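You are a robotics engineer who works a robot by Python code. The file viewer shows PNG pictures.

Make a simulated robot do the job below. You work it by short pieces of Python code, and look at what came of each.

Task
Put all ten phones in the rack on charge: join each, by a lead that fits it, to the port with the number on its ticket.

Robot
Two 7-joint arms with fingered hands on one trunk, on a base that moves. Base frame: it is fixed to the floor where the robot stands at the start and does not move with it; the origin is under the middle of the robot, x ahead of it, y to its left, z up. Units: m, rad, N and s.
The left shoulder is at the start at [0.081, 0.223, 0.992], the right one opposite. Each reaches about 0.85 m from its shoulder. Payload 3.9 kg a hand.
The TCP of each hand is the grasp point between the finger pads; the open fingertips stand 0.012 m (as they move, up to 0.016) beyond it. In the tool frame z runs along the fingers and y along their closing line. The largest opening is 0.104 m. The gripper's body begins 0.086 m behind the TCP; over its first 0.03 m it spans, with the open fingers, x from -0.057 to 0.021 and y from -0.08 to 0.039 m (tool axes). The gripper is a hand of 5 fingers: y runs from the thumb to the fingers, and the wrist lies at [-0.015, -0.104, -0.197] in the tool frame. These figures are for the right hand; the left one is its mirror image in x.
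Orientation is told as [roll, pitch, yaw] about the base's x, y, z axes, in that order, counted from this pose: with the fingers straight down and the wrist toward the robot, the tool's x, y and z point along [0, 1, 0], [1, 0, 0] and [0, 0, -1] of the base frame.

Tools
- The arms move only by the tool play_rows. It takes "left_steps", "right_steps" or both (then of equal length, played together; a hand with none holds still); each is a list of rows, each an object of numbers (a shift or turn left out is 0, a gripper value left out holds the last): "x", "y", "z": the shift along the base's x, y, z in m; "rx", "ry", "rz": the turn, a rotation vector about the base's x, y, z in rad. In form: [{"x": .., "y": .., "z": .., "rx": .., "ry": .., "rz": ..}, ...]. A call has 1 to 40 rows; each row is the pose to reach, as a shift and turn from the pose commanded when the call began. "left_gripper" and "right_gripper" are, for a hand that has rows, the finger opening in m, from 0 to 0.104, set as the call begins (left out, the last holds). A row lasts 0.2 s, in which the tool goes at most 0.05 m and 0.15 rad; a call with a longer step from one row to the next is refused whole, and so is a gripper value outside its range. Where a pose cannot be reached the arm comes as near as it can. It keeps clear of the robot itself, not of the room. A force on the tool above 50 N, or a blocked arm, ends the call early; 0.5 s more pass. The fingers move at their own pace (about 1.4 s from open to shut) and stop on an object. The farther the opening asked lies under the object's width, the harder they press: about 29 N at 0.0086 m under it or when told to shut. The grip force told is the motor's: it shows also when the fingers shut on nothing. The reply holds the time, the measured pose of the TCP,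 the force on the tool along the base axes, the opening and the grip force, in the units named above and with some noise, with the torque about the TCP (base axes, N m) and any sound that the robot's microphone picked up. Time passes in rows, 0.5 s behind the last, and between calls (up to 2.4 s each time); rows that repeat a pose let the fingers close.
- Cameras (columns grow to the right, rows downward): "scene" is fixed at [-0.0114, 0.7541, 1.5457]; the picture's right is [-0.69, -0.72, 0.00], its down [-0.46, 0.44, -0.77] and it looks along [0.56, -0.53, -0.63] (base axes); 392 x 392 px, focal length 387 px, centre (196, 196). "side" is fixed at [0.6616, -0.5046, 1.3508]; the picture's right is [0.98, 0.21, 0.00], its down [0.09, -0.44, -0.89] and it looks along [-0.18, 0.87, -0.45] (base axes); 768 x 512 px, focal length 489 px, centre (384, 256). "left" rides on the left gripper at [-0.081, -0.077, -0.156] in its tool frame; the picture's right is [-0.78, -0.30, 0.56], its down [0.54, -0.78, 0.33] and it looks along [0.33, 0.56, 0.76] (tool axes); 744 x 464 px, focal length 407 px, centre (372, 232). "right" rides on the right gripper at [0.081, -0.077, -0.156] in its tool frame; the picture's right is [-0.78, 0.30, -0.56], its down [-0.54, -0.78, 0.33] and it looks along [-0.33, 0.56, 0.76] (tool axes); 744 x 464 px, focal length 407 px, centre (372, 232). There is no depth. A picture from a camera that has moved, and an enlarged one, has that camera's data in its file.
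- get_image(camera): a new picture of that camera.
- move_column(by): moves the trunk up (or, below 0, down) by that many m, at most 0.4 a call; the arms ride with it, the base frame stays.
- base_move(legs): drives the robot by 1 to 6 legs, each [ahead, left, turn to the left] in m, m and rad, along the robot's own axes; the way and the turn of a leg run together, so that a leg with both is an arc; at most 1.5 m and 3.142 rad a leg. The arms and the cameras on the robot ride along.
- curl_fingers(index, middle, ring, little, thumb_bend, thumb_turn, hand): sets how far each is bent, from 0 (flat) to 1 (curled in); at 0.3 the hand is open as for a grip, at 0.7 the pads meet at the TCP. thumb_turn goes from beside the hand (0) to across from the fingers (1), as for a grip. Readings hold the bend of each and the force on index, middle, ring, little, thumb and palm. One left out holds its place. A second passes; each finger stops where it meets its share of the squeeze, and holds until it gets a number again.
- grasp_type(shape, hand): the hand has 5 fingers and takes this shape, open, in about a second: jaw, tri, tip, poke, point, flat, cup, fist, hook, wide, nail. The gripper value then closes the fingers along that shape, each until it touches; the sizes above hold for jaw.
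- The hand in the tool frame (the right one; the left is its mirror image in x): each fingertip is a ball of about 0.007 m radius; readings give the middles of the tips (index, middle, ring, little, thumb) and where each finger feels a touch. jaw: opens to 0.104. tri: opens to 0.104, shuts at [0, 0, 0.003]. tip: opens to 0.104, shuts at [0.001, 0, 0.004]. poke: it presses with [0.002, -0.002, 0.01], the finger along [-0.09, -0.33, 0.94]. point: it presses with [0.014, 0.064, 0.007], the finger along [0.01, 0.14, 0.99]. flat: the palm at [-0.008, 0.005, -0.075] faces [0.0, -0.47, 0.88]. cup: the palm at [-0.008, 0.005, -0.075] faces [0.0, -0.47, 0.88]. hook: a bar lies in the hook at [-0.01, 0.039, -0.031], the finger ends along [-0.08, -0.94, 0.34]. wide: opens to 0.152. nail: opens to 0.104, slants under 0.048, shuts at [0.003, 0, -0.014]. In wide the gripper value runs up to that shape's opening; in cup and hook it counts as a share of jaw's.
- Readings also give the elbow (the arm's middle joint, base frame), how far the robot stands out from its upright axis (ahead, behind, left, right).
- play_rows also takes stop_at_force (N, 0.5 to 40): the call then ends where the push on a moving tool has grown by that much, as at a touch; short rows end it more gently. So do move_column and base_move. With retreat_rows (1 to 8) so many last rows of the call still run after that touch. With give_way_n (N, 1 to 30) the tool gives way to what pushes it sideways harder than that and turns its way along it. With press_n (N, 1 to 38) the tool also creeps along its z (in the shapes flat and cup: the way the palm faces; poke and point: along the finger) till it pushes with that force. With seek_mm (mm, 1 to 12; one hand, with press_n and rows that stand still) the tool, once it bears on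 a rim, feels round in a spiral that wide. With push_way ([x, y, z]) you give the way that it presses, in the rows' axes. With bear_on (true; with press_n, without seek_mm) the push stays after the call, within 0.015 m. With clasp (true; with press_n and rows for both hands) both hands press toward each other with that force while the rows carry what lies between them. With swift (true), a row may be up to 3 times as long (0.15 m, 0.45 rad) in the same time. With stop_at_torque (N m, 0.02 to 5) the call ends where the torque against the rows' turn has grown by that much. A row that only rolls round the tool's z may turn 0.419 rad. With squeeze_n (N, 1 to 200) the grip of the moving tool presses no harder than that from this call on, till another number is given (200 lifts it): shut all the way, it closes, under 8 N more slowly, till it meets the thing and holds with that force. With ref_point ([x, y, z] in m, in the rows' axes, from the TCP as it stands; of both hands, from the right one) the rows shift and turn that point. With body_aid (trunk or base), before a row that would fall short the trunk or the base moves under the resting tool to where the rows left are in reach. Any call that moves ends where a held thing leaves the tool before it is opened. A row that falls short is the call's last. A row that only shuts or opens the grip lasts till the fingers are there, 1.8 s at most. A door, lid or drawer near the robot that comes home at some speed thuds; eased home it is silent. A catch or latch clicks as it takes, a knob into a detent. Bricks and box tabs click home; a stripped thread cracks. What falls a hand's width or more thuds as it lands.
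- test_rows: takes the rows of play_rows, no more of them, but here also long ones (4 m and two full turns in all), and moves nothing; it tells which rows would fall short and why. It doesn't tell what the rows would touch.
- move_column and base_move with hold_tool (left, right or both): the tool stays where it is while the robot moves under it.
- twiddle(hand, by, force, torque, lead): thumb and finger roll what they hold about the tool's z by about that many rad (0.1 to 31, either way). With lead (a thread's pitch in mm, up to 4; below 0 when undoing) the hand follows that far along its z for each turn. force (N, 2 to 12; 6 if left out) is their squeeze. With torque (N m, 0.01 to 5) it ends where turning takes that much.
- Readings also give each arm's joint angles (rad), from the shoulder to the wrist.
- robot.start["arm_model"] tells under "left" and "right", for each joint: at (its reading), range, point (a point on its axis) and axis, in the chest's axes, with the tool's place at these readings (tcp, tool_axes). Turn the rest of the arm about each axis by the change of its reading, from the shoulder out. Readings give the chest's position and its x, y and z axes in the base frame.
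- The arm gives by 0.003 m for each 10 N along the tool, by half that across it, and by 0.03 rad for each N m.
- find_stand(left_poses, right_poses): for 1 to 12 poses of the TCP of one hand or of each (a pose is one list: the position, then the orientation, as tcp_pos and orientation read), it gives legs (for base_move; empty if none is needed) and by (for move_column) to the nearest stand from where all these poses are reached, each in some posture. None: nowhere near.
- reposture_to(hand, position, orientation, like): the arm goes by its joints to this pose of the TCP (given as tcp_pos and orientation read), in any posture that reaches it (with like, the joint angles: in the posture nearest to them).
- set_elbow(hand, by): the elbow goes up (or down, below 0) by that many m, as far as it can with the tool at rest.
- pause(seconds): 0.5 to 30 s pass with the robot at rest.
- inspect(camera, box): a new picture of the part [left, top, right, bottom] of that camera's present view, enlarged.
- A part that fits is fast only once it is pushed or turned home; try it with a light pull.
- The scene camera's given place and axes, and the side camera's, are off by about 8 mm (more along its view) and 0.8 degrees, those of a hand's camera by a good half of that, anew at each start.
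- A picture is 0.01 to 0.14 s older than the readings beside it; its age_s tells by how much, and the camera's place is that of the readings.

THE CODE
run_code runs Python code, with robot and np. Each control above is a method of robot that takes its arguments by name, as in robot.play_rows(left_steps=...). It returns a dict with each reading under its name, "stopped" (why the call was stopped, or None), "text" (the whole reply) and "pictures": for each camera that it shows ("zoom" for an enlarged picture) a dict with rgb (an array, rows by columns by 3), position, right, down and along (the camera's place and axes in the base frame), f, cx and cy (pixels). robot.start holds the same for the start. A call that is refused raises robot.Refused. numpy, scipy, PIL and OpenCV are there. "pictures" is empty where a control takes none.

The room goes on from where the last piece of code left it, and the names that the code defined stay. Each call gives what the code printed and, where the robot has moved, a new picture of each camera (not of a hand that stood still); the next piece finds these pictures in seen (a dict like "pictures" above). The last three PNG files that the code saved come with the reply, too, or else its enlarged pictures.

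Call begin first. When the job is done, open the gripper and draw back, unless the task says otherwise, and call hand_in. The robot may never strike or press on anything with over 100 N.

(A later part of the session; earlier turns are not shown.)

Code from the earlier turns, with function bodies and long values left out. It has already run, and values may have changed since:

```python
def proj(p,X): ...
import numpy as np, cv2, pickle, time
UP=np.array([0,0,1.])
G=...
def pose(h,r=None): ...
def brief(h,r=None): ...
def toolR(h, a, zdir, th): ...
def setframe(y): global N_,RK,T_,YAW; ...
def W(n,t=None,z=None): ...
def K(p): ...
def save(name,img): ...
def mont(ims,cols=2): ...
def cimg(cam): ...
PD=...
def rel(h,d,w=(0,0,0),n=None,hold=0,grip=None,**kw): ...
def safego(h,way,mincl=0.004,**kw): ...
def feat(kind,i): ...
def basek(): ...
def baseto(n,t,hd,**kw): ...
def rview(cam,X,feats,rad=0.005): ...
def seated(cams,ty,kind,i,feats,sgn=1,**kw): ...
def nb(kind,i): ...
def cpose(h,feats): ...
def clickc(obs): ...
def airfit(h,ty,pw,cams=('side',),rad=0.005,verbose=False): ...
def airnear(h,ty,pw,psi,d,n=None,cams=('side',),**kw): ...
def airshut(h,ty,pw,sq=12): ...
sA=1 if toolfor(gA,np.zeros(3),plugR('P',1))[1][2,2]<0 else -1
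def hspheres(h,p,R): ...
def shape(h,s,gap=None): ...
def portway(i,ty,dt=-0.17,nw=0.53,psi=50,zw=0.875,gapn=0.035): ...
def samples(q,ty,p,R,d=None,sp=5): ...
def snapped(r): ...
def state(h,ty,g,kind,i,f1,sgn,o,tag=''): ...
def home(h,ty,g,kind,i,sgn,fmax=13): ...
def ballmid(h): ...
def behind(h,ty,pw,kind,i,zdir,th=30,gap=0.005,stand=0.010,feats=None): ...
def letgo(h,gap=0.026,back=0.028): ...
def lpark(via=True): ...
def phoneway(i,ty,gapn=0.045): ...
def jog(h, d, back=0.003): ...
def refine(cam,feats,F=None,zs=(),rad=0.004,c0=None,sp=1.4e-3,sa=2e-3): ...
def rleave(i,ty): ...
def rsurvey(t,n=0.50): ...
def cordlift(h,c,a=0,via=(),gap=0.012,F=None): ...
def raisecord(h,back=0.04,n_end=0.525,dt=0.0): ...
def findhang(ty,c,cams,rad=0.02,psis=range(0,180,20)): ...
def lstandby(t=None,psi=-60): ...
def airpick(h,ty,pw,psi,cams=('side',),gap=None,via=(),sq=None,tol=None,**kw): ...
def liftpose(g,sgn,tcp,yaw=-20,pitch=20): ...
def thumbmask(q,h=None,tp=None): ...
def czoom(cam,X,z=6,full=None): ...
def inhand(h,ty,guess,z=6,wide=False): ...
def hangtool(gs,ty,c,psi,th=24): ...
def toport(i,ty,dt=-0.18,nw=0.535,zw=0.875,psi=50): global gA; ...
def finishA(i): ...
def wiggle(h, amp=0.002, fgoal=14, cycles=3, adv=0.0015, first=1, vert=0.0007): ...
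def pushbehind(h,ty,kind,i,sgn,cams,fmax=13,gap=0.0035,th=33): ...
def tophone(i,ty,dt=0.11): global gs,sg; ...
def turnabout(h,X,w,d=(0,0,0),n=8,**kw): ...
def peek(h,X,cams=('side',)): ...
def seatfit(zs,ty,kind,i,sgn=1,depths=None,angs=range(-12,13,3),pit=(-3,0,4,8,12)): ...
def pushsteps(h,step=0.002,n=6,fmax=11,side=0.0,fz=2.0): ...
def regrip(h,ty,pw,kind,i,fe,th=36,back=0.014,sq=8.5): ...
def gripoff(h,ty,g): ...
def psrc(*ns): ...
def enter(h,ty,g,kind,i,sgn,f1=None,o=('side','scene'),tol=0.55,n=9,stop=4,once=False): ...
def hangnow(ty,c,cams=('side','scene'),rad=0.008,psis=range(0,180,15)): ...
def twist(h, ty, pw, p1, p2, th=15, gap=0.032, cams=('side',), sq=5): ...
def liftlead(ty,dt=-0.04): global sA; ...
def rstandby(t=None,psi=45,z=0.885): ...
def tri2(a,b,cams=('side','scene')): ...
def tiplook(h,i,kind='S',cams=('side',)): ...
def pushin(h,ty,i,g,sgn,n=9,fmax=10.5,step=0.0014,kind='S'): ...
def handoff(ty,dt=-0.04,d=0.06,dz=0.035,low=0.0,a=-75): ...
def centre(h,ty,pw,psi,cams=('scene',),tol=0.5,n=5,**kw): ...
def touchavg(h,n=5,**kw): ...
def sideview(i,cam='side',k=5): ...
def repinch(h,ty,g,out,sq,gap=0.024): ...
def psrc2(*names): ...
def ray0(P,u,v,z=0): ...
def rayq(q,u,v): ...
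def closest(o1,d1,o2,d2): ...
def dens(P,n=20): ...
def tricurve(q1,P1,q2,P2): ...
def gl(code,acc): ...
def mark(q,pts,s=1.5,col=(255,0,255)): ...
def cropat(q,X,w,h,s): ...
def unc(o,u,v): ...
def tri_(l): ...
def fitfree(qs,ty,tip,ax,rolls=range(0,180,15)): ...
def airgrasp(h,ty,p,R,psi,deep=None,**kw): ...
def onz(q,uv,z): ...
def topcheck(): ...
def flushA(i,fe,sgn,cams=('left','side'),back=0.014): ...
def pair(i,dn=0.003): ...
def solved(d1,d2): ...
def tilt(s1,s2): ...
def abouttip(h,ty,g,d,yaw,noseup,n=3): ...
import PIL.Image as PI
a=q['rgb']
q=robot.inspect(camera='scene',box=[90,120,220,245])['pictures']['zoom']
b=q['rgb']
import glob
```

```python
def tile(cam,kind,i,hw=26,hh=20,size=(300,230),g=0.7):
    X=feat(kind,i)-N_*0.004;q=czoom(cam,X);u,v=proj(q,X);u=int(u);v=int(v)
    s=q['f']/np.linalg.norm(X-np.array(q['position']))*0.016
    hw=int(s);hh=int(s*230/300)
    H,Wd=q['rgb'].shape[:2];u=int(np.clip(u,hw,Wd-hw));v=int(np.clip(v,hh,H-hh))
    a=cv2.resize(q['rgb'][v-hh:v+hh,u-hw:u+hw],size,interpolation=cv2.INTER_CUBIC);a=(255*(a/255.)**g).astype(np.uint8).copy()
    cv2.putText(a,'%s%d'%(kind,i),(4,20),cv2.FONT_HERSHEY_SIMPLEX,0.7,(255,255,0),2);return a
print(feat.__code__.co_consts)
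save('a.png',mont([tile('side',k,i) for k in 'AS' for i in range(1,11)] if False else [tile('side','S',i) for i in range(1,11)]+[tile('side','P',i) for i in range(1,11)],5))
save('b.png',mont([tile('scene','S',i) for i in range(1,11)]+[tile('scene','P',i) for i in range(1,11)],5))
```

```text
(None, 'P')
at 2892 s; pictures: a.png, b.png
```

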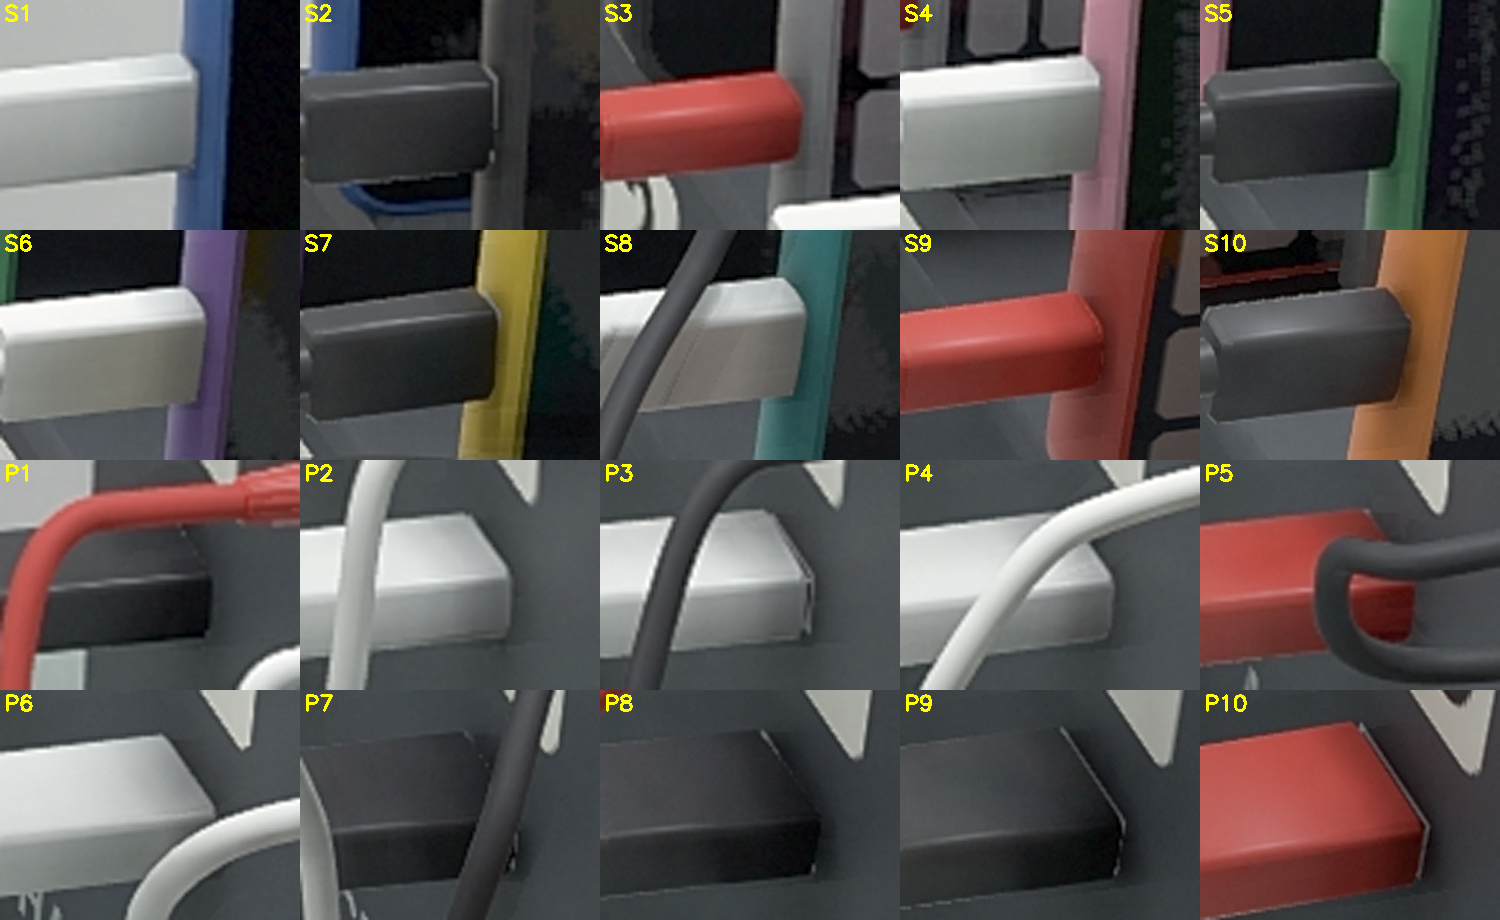

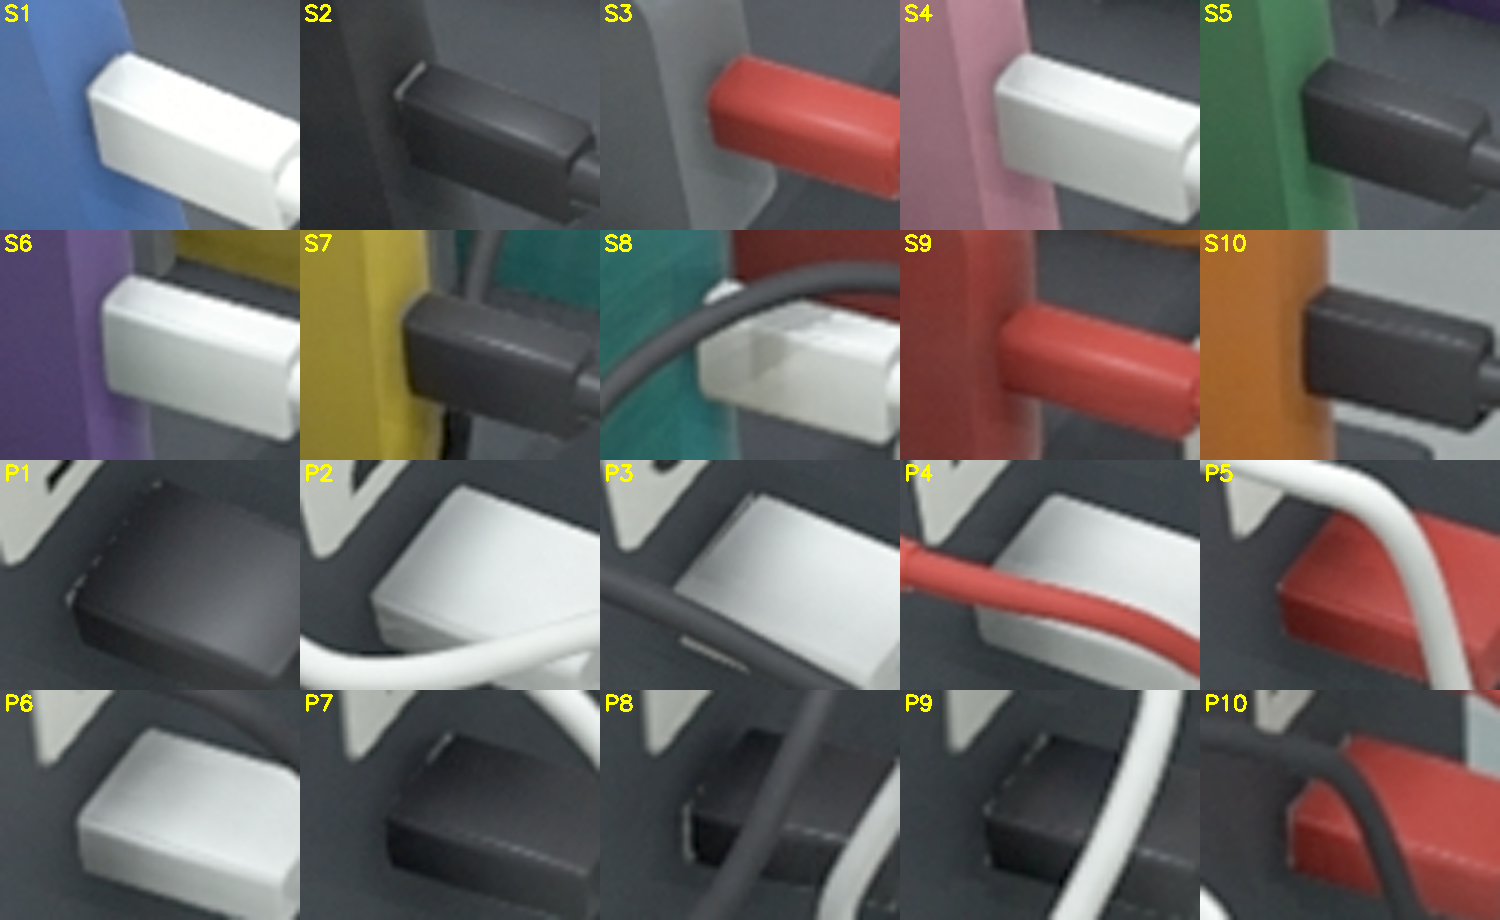

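```python
import dis,io
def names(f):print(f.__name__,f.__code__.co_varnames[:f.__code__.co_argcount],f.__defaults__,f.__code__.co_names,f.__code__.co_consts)
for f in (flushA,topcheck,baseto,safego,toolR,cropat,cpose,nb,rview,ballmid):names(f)
psrc2('pushbehind','cpose','nb','rview','ballmid','finishA','refine')
print(basek(),G.used)
```

```text
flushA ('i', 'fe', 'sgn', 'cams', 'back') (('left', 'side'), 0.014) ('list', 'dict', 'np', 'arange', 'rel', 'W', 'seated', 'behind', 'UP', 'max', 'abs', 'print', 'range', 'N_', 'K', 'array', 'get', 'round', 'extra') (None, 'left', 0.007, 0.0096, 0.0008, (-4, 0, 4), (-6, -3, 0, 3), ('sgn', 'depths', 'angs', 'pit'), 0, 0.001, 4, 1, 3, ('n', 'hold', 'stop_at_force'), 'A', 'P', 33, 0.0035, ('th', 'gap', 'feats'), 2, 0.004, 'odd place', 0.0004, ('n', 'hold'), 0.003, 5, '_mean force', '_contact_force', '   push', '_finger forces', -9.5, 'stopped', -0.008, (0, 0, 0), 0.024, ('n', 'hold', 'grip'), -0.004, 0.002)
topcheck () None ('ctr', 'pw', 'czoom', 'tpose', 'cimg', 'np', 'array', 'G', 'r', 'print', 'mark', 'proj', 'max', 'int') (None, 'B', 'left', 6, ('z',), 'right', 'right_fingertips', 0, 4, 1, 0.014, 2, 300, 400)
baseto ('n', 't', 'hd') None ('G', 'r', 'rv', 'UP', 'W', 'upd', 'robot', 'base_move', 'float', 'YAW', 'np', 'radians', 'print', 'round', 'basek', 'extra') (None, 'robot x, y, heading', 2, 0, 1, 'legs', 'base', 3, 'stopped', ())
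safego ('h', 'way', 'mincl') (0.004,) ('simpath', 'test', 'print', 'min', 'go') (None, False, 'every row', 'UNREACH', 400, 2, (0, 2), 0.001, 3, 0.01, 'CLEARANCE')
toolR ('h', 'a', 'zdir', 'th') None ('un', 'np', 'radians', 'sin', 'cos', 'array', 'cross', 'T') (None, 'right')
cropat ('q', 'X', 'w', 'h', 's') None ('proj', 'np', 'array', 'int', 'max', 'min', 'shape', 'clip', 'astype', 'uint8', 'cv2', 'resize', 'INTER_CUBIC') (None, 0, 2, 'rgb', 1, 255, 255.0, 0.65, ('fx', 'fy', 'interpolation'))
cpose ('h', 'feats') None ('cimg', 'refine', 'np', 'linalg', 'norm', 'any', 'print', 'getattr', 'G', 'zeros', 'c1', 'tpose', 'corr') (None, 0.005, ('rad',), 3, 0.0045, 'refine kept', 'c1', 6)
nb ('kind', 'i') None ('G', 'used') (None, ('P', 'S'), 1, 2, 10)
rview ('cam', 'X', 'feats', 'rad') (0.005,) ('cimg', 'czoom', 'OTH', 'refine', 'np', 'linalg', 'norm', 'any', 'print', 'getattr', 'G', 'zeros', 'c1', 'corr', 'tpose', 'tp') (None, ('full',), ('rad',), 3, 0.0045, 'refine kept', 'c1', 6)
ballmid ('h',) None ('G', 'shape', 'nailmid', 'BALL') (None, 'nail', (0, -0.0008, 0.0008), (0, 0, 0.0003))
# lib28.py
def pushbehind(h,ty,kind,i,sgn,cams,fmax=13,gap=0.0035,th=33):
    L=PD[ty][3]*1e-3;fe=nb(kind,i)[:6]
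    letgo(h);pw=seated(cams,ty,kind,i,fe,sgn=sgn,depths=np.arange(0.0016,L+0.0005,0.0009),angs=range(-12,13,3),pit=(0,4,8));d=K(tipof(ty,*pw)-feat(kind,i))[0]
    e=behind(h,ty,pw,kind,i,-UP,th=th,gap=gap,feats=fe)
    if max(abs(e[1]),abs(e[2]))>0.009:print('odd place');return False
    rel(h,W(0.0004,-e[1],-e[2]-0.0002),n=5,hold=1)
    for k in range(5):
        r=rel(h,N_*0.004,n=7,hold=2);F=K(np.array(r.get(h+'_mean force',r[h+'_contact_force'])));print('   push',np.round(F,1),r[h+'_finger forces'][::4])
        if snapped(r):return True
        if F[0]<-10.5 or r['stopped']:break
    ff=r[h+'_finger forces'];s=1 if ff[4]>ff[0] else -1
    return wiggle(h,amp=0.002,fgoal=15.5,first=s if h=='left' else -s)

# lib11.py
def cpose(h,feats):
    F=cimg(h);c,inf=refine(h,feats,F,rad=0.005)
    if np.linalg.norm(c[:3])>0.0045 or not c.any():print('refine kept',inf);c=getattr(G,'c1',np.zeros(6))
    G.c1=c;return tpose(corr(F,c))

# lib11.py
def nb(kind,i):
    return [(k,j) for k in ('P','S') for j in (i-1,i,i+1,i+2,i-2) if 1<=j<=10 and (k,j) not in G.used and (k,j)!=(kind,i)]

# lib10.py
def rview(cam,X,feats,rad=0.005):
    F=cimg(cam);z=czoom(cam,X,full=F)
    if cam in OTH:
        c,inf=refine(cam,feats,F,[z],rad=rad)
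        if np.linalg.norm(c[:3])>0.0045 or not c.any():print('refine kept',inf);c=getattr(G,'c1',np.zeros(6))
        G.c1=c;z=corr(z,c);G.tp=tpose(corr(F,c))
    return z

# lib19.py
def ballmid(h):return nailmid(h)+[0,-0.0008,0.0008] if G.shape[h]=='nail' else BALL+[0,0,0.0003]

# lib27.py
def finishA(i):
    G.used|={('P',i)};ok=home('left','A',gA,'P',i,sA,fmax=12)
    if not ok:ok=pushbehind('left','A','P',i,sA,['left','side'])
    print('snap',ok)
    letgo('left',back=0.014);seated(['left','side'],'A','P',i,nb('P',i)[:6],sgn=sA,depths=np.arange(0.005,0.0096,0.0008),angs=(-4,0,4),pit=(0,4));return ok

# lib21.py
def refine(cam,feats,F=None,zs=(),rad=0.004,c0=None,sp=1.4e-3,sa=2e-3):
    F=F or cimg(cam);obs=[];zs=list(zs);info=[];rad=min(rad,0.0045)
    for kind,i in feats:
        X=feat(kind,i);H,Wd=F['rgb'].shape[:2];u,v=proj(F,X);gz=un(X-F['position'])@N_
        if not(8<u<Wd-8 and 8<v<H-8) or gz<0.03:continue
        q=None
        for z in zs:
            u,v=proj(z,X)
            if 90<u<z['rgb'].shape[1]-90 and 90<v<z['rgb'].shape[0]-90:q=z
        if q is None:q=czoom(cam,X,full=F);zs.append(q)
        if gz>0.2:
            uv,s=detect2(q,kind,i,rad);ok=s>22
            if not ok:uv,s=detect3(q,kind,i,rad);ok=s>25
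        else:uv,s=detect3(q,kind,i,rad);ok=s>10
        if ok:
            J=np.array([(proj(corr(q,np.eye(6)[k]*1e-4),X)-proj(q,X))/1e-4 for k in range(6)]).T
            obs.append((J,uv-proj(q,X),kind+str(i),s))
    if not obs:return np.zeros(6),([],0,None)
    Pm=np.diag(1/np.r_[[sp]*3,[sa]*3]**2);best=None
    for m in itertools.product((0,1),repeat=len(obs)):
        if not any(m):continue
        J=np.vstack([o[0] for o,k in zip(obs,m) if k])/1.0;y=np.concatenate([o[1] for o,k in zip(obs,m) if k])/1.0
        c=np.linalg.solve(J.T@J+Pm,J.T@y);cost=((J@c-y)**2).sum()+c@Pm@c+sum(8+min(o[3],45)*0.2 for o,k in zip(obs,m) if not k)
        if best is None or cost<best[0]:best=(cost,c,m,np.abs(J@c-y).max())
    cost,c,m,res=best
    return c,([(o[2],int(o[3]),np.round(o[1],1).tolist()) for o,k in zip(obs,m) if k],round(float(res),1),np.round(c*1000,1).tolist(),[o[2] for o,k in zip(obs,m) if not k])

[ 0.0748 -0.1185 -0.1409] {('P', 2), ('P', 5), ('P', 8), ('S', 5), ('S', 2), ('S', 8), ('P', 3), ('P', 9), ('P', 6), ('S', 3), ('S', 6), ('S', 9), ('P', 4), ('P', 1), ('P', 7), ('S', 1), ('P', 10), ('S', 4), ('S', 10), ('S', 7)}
at 2892 s; pictures: none, as the robot has not moved
```

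```python
r=baseto(0.075,0.07,0)
print(brief('left'));print(brief('right'));print(G.shape)
Rg=toolR('left',N_,-UP,33)
r=safego('left',[(W(0.56,0.25,1.03),toolR('left',N_*0.95-T_*0.3,-UP,30)),(W(0.63,0.195,0.975),Rg)],hold=1)
print(brief('left'))
```

```text
base [ 0.074  0.076 -0.255] None []
left p=[0.3274 0.5095 1.0579] o=[-0.441  0.008  1.329] F=[0.0, -0.5, -0.2] gap=0.0297 grip=0.0 ff=[0.1, 0.0, 0.0, 0.1, 0.0, 0.0] q=[2.114, 1.107, -2.143, 2.384, -2.241, 1.433, -0.717] stop=None
right p=[0.416  0.1712 1.0303] o=[ 0.265  0.001 -0.522] F=[0.2, -0.3, 0.8] gap=0.0297 grip=0.0 ff=[0.0, 0.0, 0.0, 0.1, 0.0, 0.0] q=[1.963, 0.33, -1.957, 2.251, -1.874, 1.689, -0.237] stop=None
{'left': 'tip', 'right': 'tip'}
CLEARANCE 0.09391656921554836 0.00774651674293125
left p=[0.3274 0.5095 1.0579] o=[-0.441  0.008  1.329] F=[0.0, -0.5, -0.2] gap=0.0297 grip=0.0 ff=[0.1, 0.0, 0.0, 0.1, 0.0, 0.0] q=[2.114, 1.107, -2.143, 2.384, -2.241, 1.433, -0.717] stop=None
at 2894 s; pictures: scene, right, left, side
```

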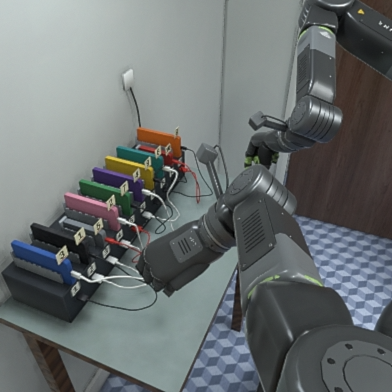

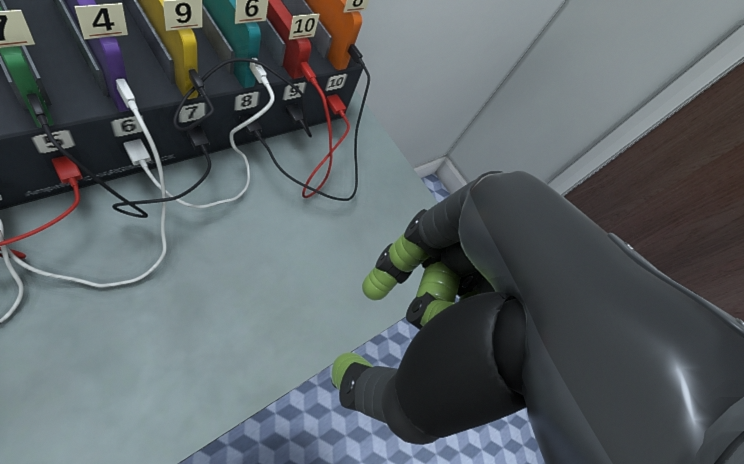

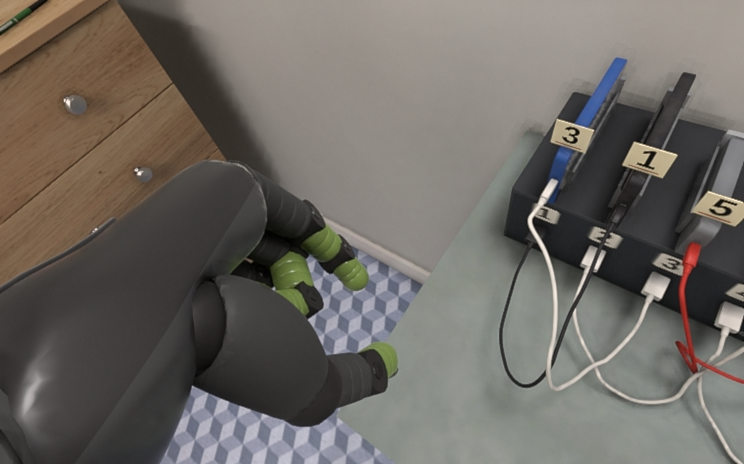

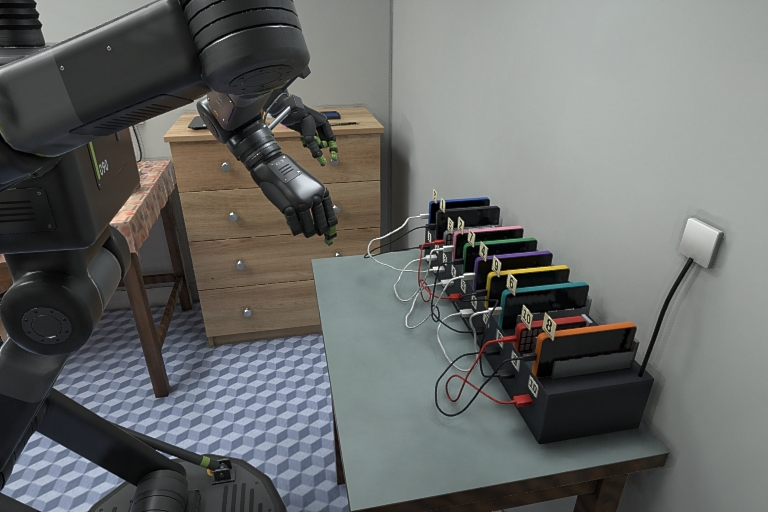

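```python
q=robot.inspect(camera='right',box=[10,130,190,220])['pictures']['zoom'];PI.fromarray(q['rgb']).save('a.png')
p,R=pose('right')
r=safego('right',[(W(0.47,-0.17,1.05),R)],hold=1)
r=safego('left',[(W(0.56,0.25,1.03),toolR('left',N_*0.95-T_*0.3,-UP,30)),(W(0.63,0.195,0.975),Rg)],hold=1)
print(brief('left'))
```

```text
left p=[0.5016 0.4251 0.9747] o=[-0.574 -0.005  1.978] F=[0.6, -0.7, 0.2] gap=0.0297 grip=0.1 ff=[0.0, 0.1, 0.0, 0.1, 0.0, 0.0] q=[1.686, 0.229, -2.004, 1.564, -2.087, 1.733, 0.005] stop=None
at 2899 s; pictures: scene, right, left, side, a.png
```

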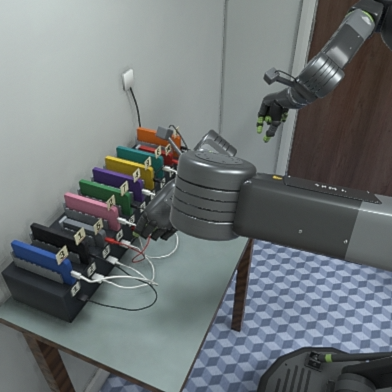

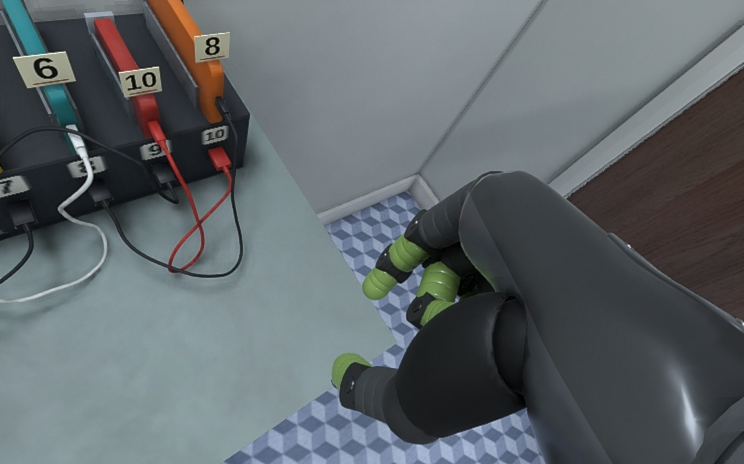

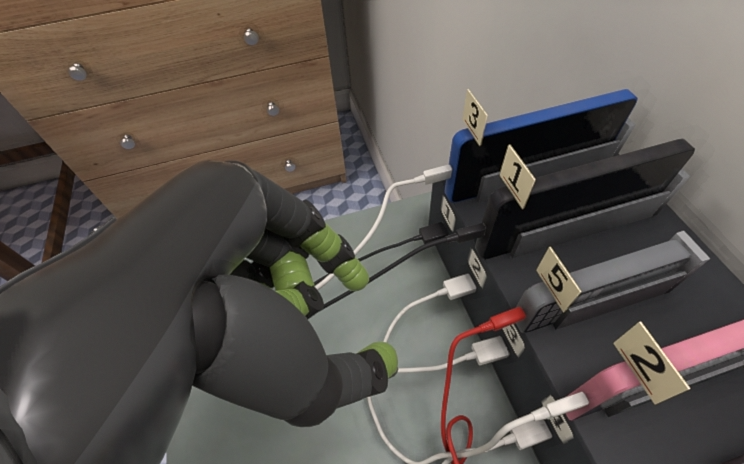

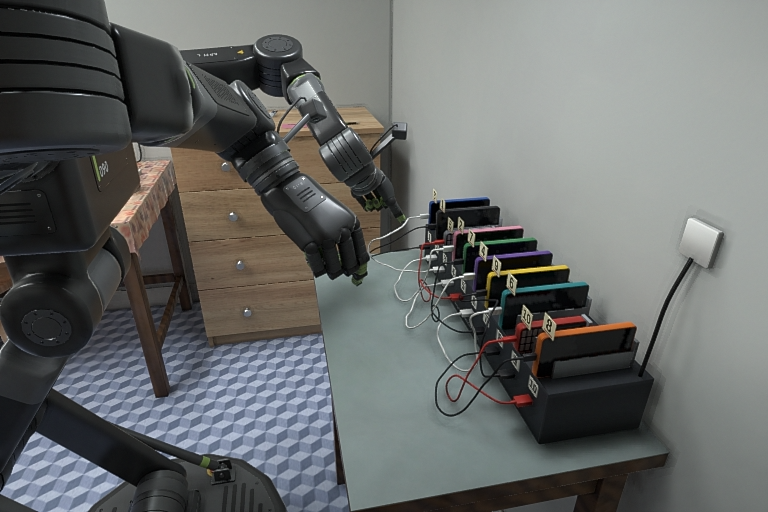

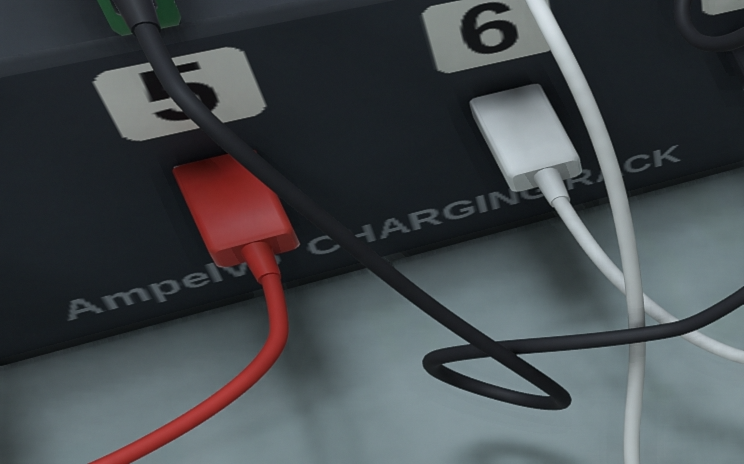

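```python
qa=cimg('left');za=czoom('left',feat('P',3)-N_*0.012,z=6,full=qa)
zs2=czoom('left',feat('S',2)-N_*0.008,z=6,full=qa)
save('a.png',mont([za['rgb'],zs2['rgb']],2))
sd=robot.inspect(camera='side',box=[360,190,488,320])['pictures']['zoom']
PI.fromarray(sd['rgb']).save('b.png')
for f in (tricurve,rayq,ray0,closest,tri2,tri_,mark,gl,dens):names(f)
```

```text
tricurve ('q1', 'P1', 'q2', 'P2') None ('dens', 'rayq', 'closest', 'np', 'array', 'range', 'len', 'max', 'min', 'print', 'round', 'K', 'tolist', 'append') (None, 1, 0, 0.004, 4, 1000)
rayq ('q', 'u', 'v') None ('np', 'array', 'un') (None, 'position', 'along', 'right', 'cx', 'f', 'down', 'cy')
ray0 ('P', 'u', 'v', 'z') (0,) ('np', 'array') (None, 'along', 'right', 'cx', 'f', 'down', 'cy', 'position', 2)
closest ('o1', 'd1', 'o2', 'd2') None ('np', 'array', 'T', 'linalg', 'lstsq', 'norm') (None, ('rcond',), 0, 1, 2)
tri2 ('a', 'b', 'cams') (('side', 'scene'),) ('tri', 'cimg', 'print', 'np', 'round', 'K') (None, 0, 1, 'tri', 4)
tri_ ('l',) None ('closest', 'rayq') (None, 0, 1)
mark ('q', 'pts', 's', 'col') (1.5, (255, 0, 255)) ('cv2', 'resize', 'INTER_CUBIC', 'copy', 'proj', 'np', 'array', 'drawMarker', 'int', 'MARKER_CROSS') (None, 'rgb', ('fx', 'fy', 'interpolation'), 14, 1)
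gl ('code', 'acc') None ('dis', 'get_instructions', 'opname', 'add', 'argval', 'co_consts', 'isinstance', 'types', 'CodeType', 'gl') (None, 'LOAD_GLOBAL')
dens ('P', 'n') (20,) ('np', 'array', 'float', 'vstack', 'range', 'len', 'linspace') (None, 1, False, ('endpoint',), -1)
at 2899 s; pictures: a.png, b.png
```

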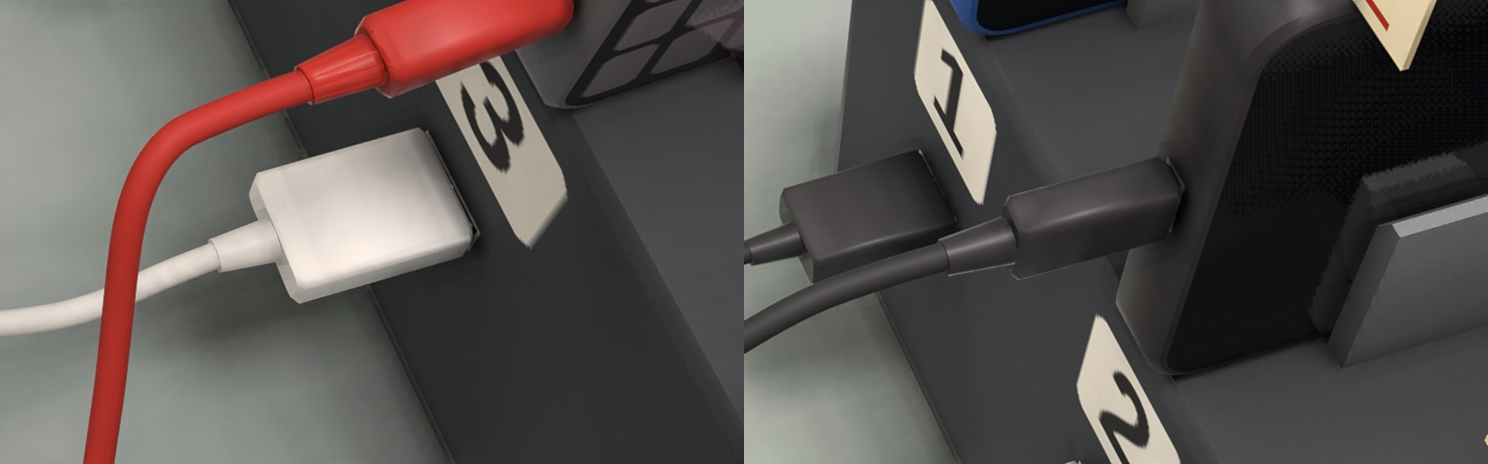

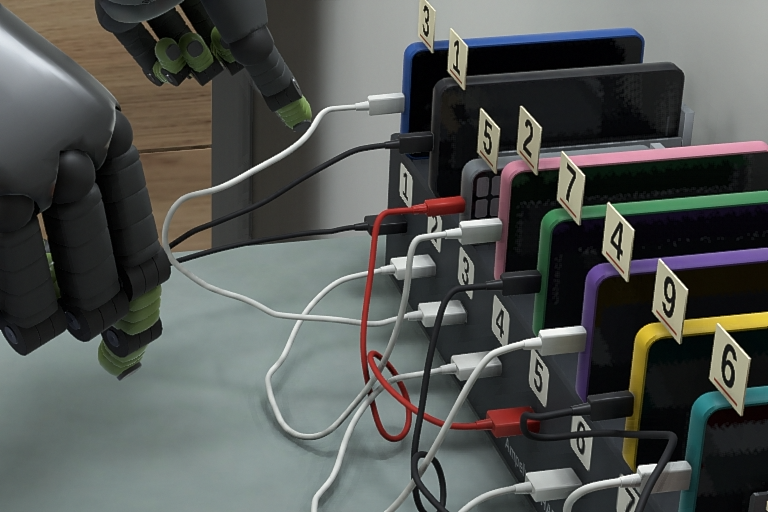

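```python
print(sA,getattr(G,'c1',None))
p,R=pose('left')
r=rel('left',W(0.635,0.197,0.90)-p,n=4,hold=2,grip=0.006)
p,R=pose('left')
r=rel('left',W(0.648,0.197,0.856)-p,n=8,hold=1,stop_at_force=2)
print(brief('left'))
sd=robot.inspect(camera='side',box=[360,190,488,320])['pictures']['zoom'];sc=robot.inspect(camera='scene',box=[60,210,170,320])['pictures']['zoom']
save('a.png',mont([sd['rgb'],cv2.resize(sc['rgb'],(768,512),interpolation=cv2.INTER_CUBIC)],2))
```

```text
-1 [0. 0. 0. 0. 0. 0.]
left p=[0.5154 0.4357 0.8561] o=[-0.574 -0.005  1.98 ] F=[0.6, -0.4, -0.1] gap=0.0031 grip=0.0 ff=[0.0, 0.1, 0.0, 0.1, 0.0, 0.1] q=[1.459, 0.14, -2.105, 1.304, -2.222, 1.555, 0.031] stop=None
at 2903 s; pictures: scene, left, side, a.png
```

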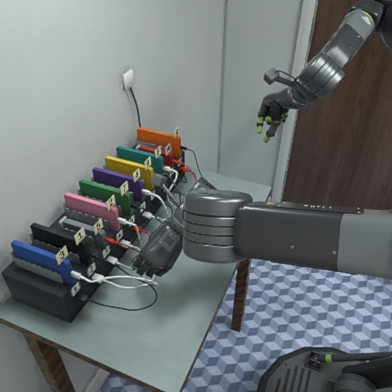

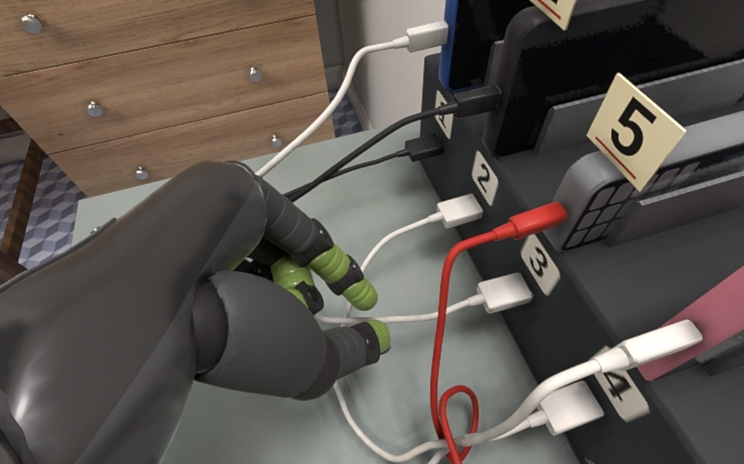

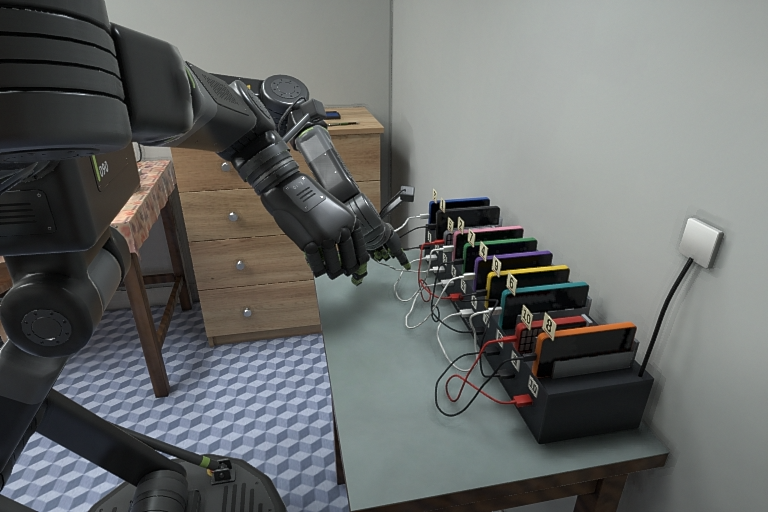

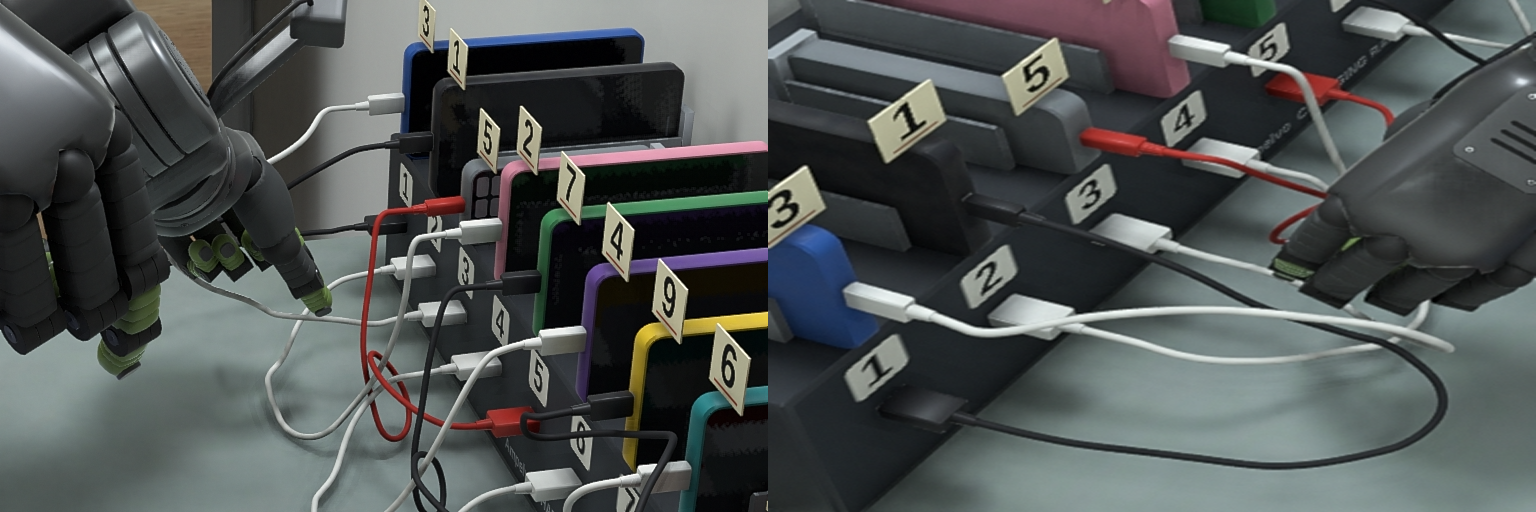

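```python
p,R=pose('left')
r=rel('left',W(0.660,0.196,0.840)-p,n=6,hold=1,grip=0.016,stop_at_force=2)
print(brief('left'))
p,R=pose('left')
r=rel('left',W(0.688,0.195,0.836)-p,n=8,hold=1,stop_at_force=2)
print(brief('left'))
sd=robot.inspect(camera='side',box=[360,190,488,320])['pictures']['zoom'];sc=robot.inspect(camera='scene',box=[60,210,170,320])['pictures']['zoom']
save('a.png',mont([sd['rgb'],cv2.resize(sc['rgb'],(768,512),interpolation=cv2.INTER_CUBIC)],2))
```

```text
left p=[0.5302 0.4405 0.8376] o=[-0.574 -0.005  1.978] F=[0.0, -0.6, -0.7] gap=0.0112 grip=0.0 ff=[0.0, 0.0, 0.1, 0.0, 0.0, 0.1] q=[1.419, 0.103, -2.112, 1.19, -2.231, 1.504, -0.007] stop=None
left p=[0.5572 0.4501 0.8367] o=[-0.574 -0.005  1.978] F=[-0.6, -0.1, 0.3] gap=0.0149 grip=0.1 ff=[0.1, 0.0, 0.1, 0.0, 0.0, 0.1] q=[1.395, 0.054, -2.105, 1.028, -2.22, 1.443, -0.099] stop=None
at 2906 s; pictures: scene, left, side, a.png
```

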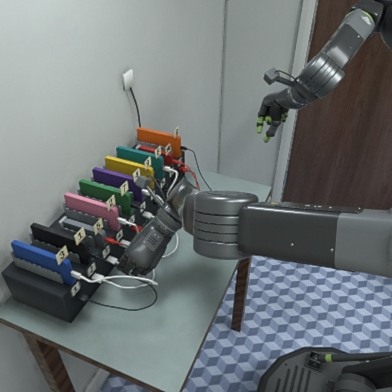

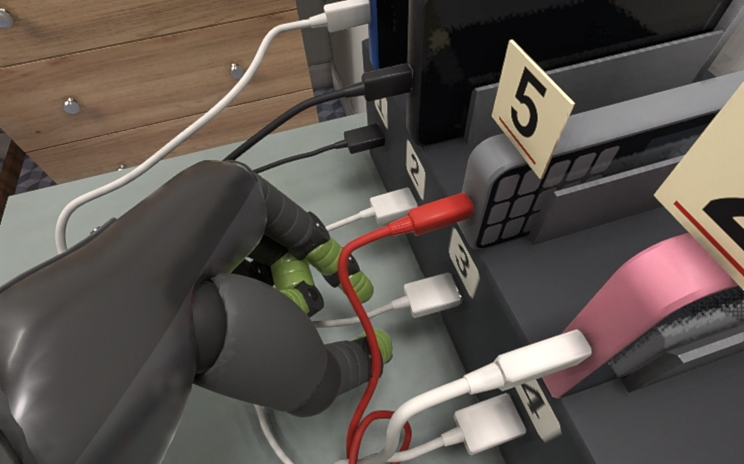

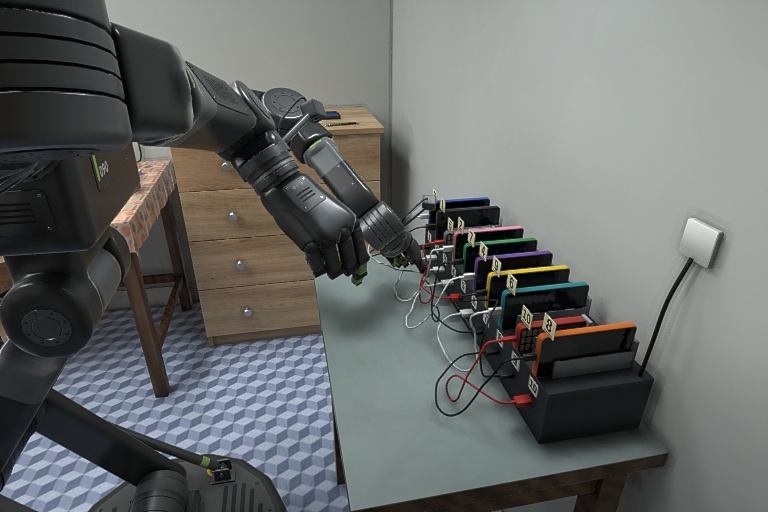

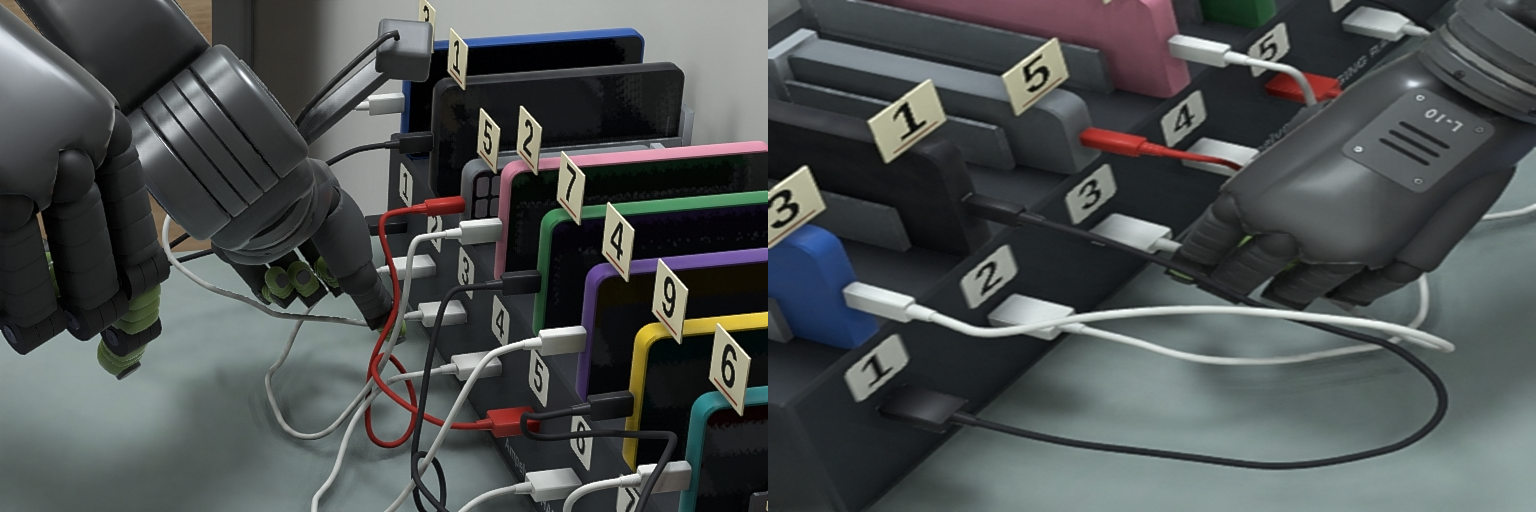

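```python
pw=seated(['left','side'],'A','P',3,[],sgn=sA,depths=np.arange(0.007,0.0096,0.0008),angs=(-4,0,4),pit=(-3,0,3))
print(PD['A'],K(pw[0]),K(feat('P',3)))
pt,Rt=cpose('left',[]);print(K(pt+Rt@ballmid('left')))
```

```text
refine kept ([], 0, None)
seated? tip n,t,z [9.1 0.7 0.3]  roll,pitchdown,yaw [-1.8 -3.6 -3.7] of 9 inl 0.82 score 14.8
[24, 16, 8, 9, 12, 4.5, 1.1] [0.7355 0.1963 0.8309] [0.7353 0.1951 0.8312]
refine kept ([], 0, None)
[0.6905 0.1944 0.8333]
at 2906 s; pictures: a.png
```

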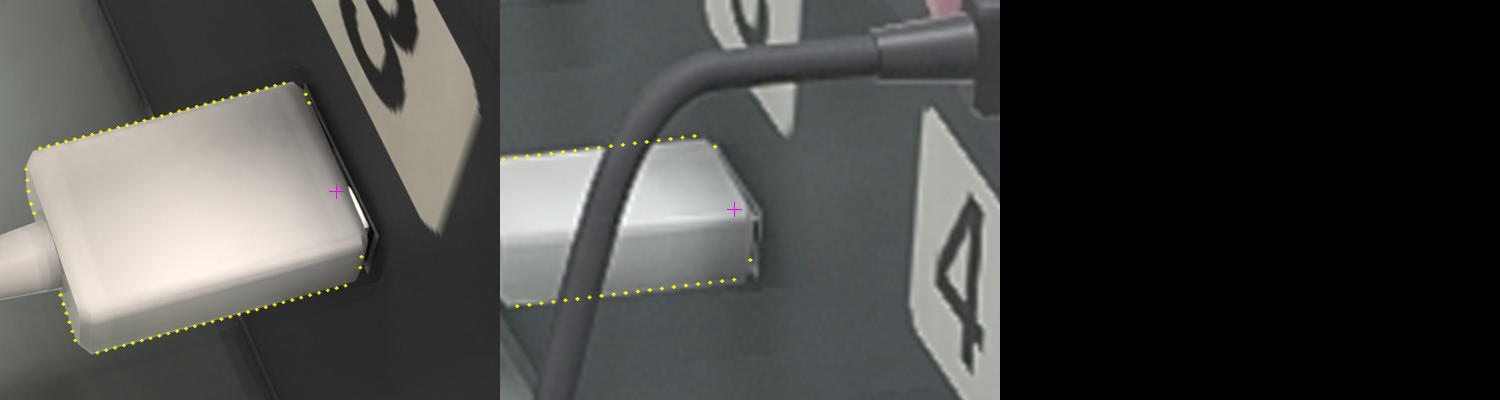

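```python
e=behind('left','A',pw,'P',3,-UP,th=33,gap=0.0035,feats=[])
print(brief('left'))
assert max(abs(e[1]),abs(e[2]))<0.005
rel('left',W(0.0004,-e[1]+0.0003,-e[2]),n=4,hold=1)
for k in range(4):
    r=rel('left',N_*0.003,n=5,hold=2);F=K(np.array(r.get('left_mean force',r['left_contact_force'])));print('   push',np.round(F,1),r['left_finger forces'][::4])
    if F[0]<-8.5 or r['stopped']:break
save('a.png',mont(tiplook('left',3,'P',cams=('side','scene')),3))
```

```text
refine kept ([], 0, None)
refine kept ([], 0, None)
off [-3.9 -0.5  0.6]
gap 0.0043 [0.8, 0.7] [[-0.0013, 0.0058, 0.0038], [0.0012, -0.0099, 0.0007]]
  ! ["stopped in row 5 (left hand): the force on the tool changed by as much as was asked; the commanded pose now lies on the row's line, as far along as the tool got"]
refine kept ([], 0, None)
balls at [-33.9   3.   -2.7] True [[-0.0033, 0.0007, 0.0029], None, None, None, [-0.0024, -0.0036, 0.0029]]
left p=[0.5638 0.4602 0.8325] o=[-0.577  0.003  1.97 ] F=[-1.5, 0.3, 1.0] gap=0.0008 grip=4.8 ff=[2.9, 0.0, 0.0, 0.1, 1.6, 0.0] q=[1.381, 0.047, -2.105, 0.965, -2.225, 1.4, -0.134] stop=stopped in row 5 (left hand): the force on the tool changed by as much as was asked; the commanded pose now lies on the row's line, as far along as the tool got
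   push [-3.4  0.1 -0. ] [2.5, 1.0]
   push [-6.2  0.9 -0.3] [5.7, 0.9]
   push [-11.8   1.9  -0.2] [12.3, 1.7]
at 2917 s; pictures: scene, left, side, a.png
```

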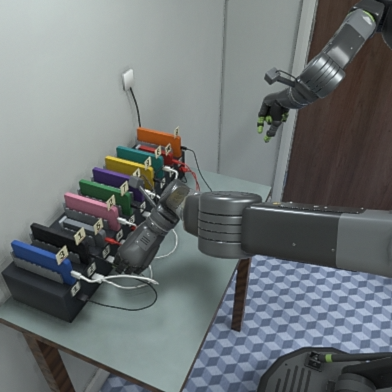

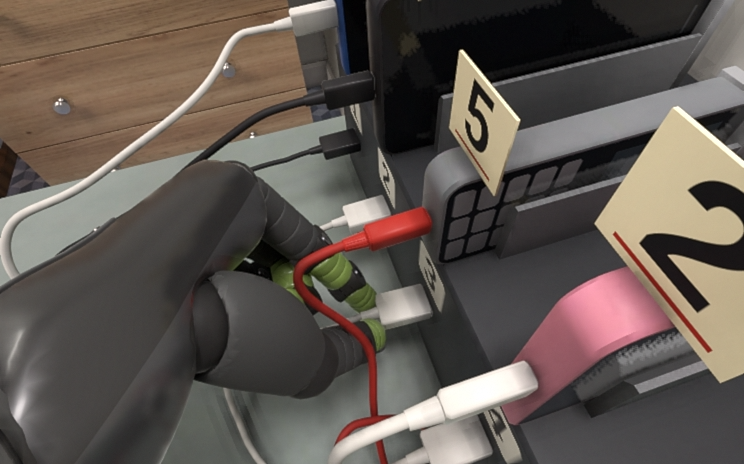

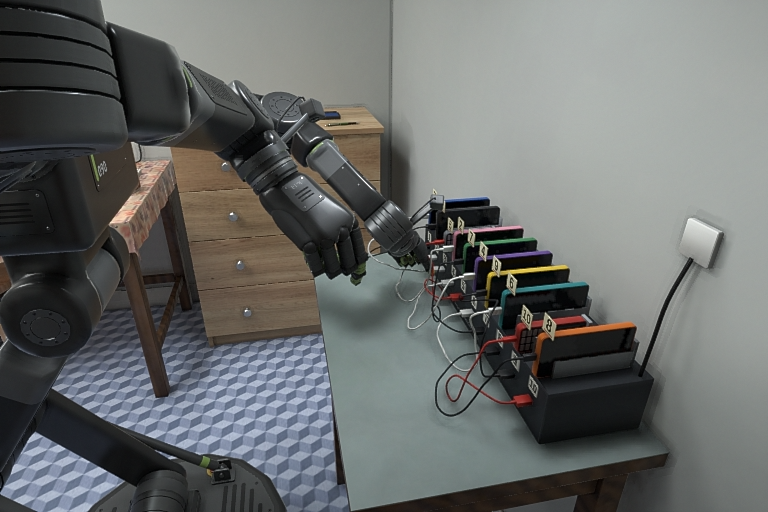

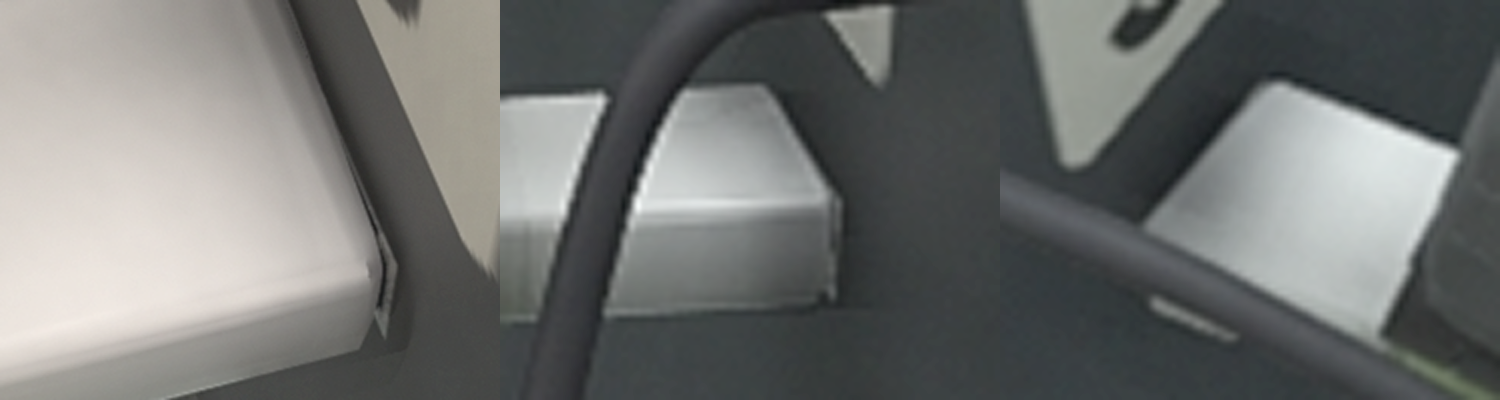

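```python
for k in range(2):
    r=rel('left',W(-0.0004,-0.0011,0),n=4,hold=2);F=K(np.array(r.get('left_mean force',r['left_contact_force'])));print('   push',np.round(F,1),r['left_finger forces'][::4])
    if F[1]>4:break
save('a.png',mont(tiplook('left',3,'P',cams=('side','scene')),3))
```

```text
push [-9.9  2.2  0.1] [10.2, 1.2]
   push [-10.    2.3   0.2] [10.9, 0.8]
at 2919 s; pictures: scene, side, a.png
```

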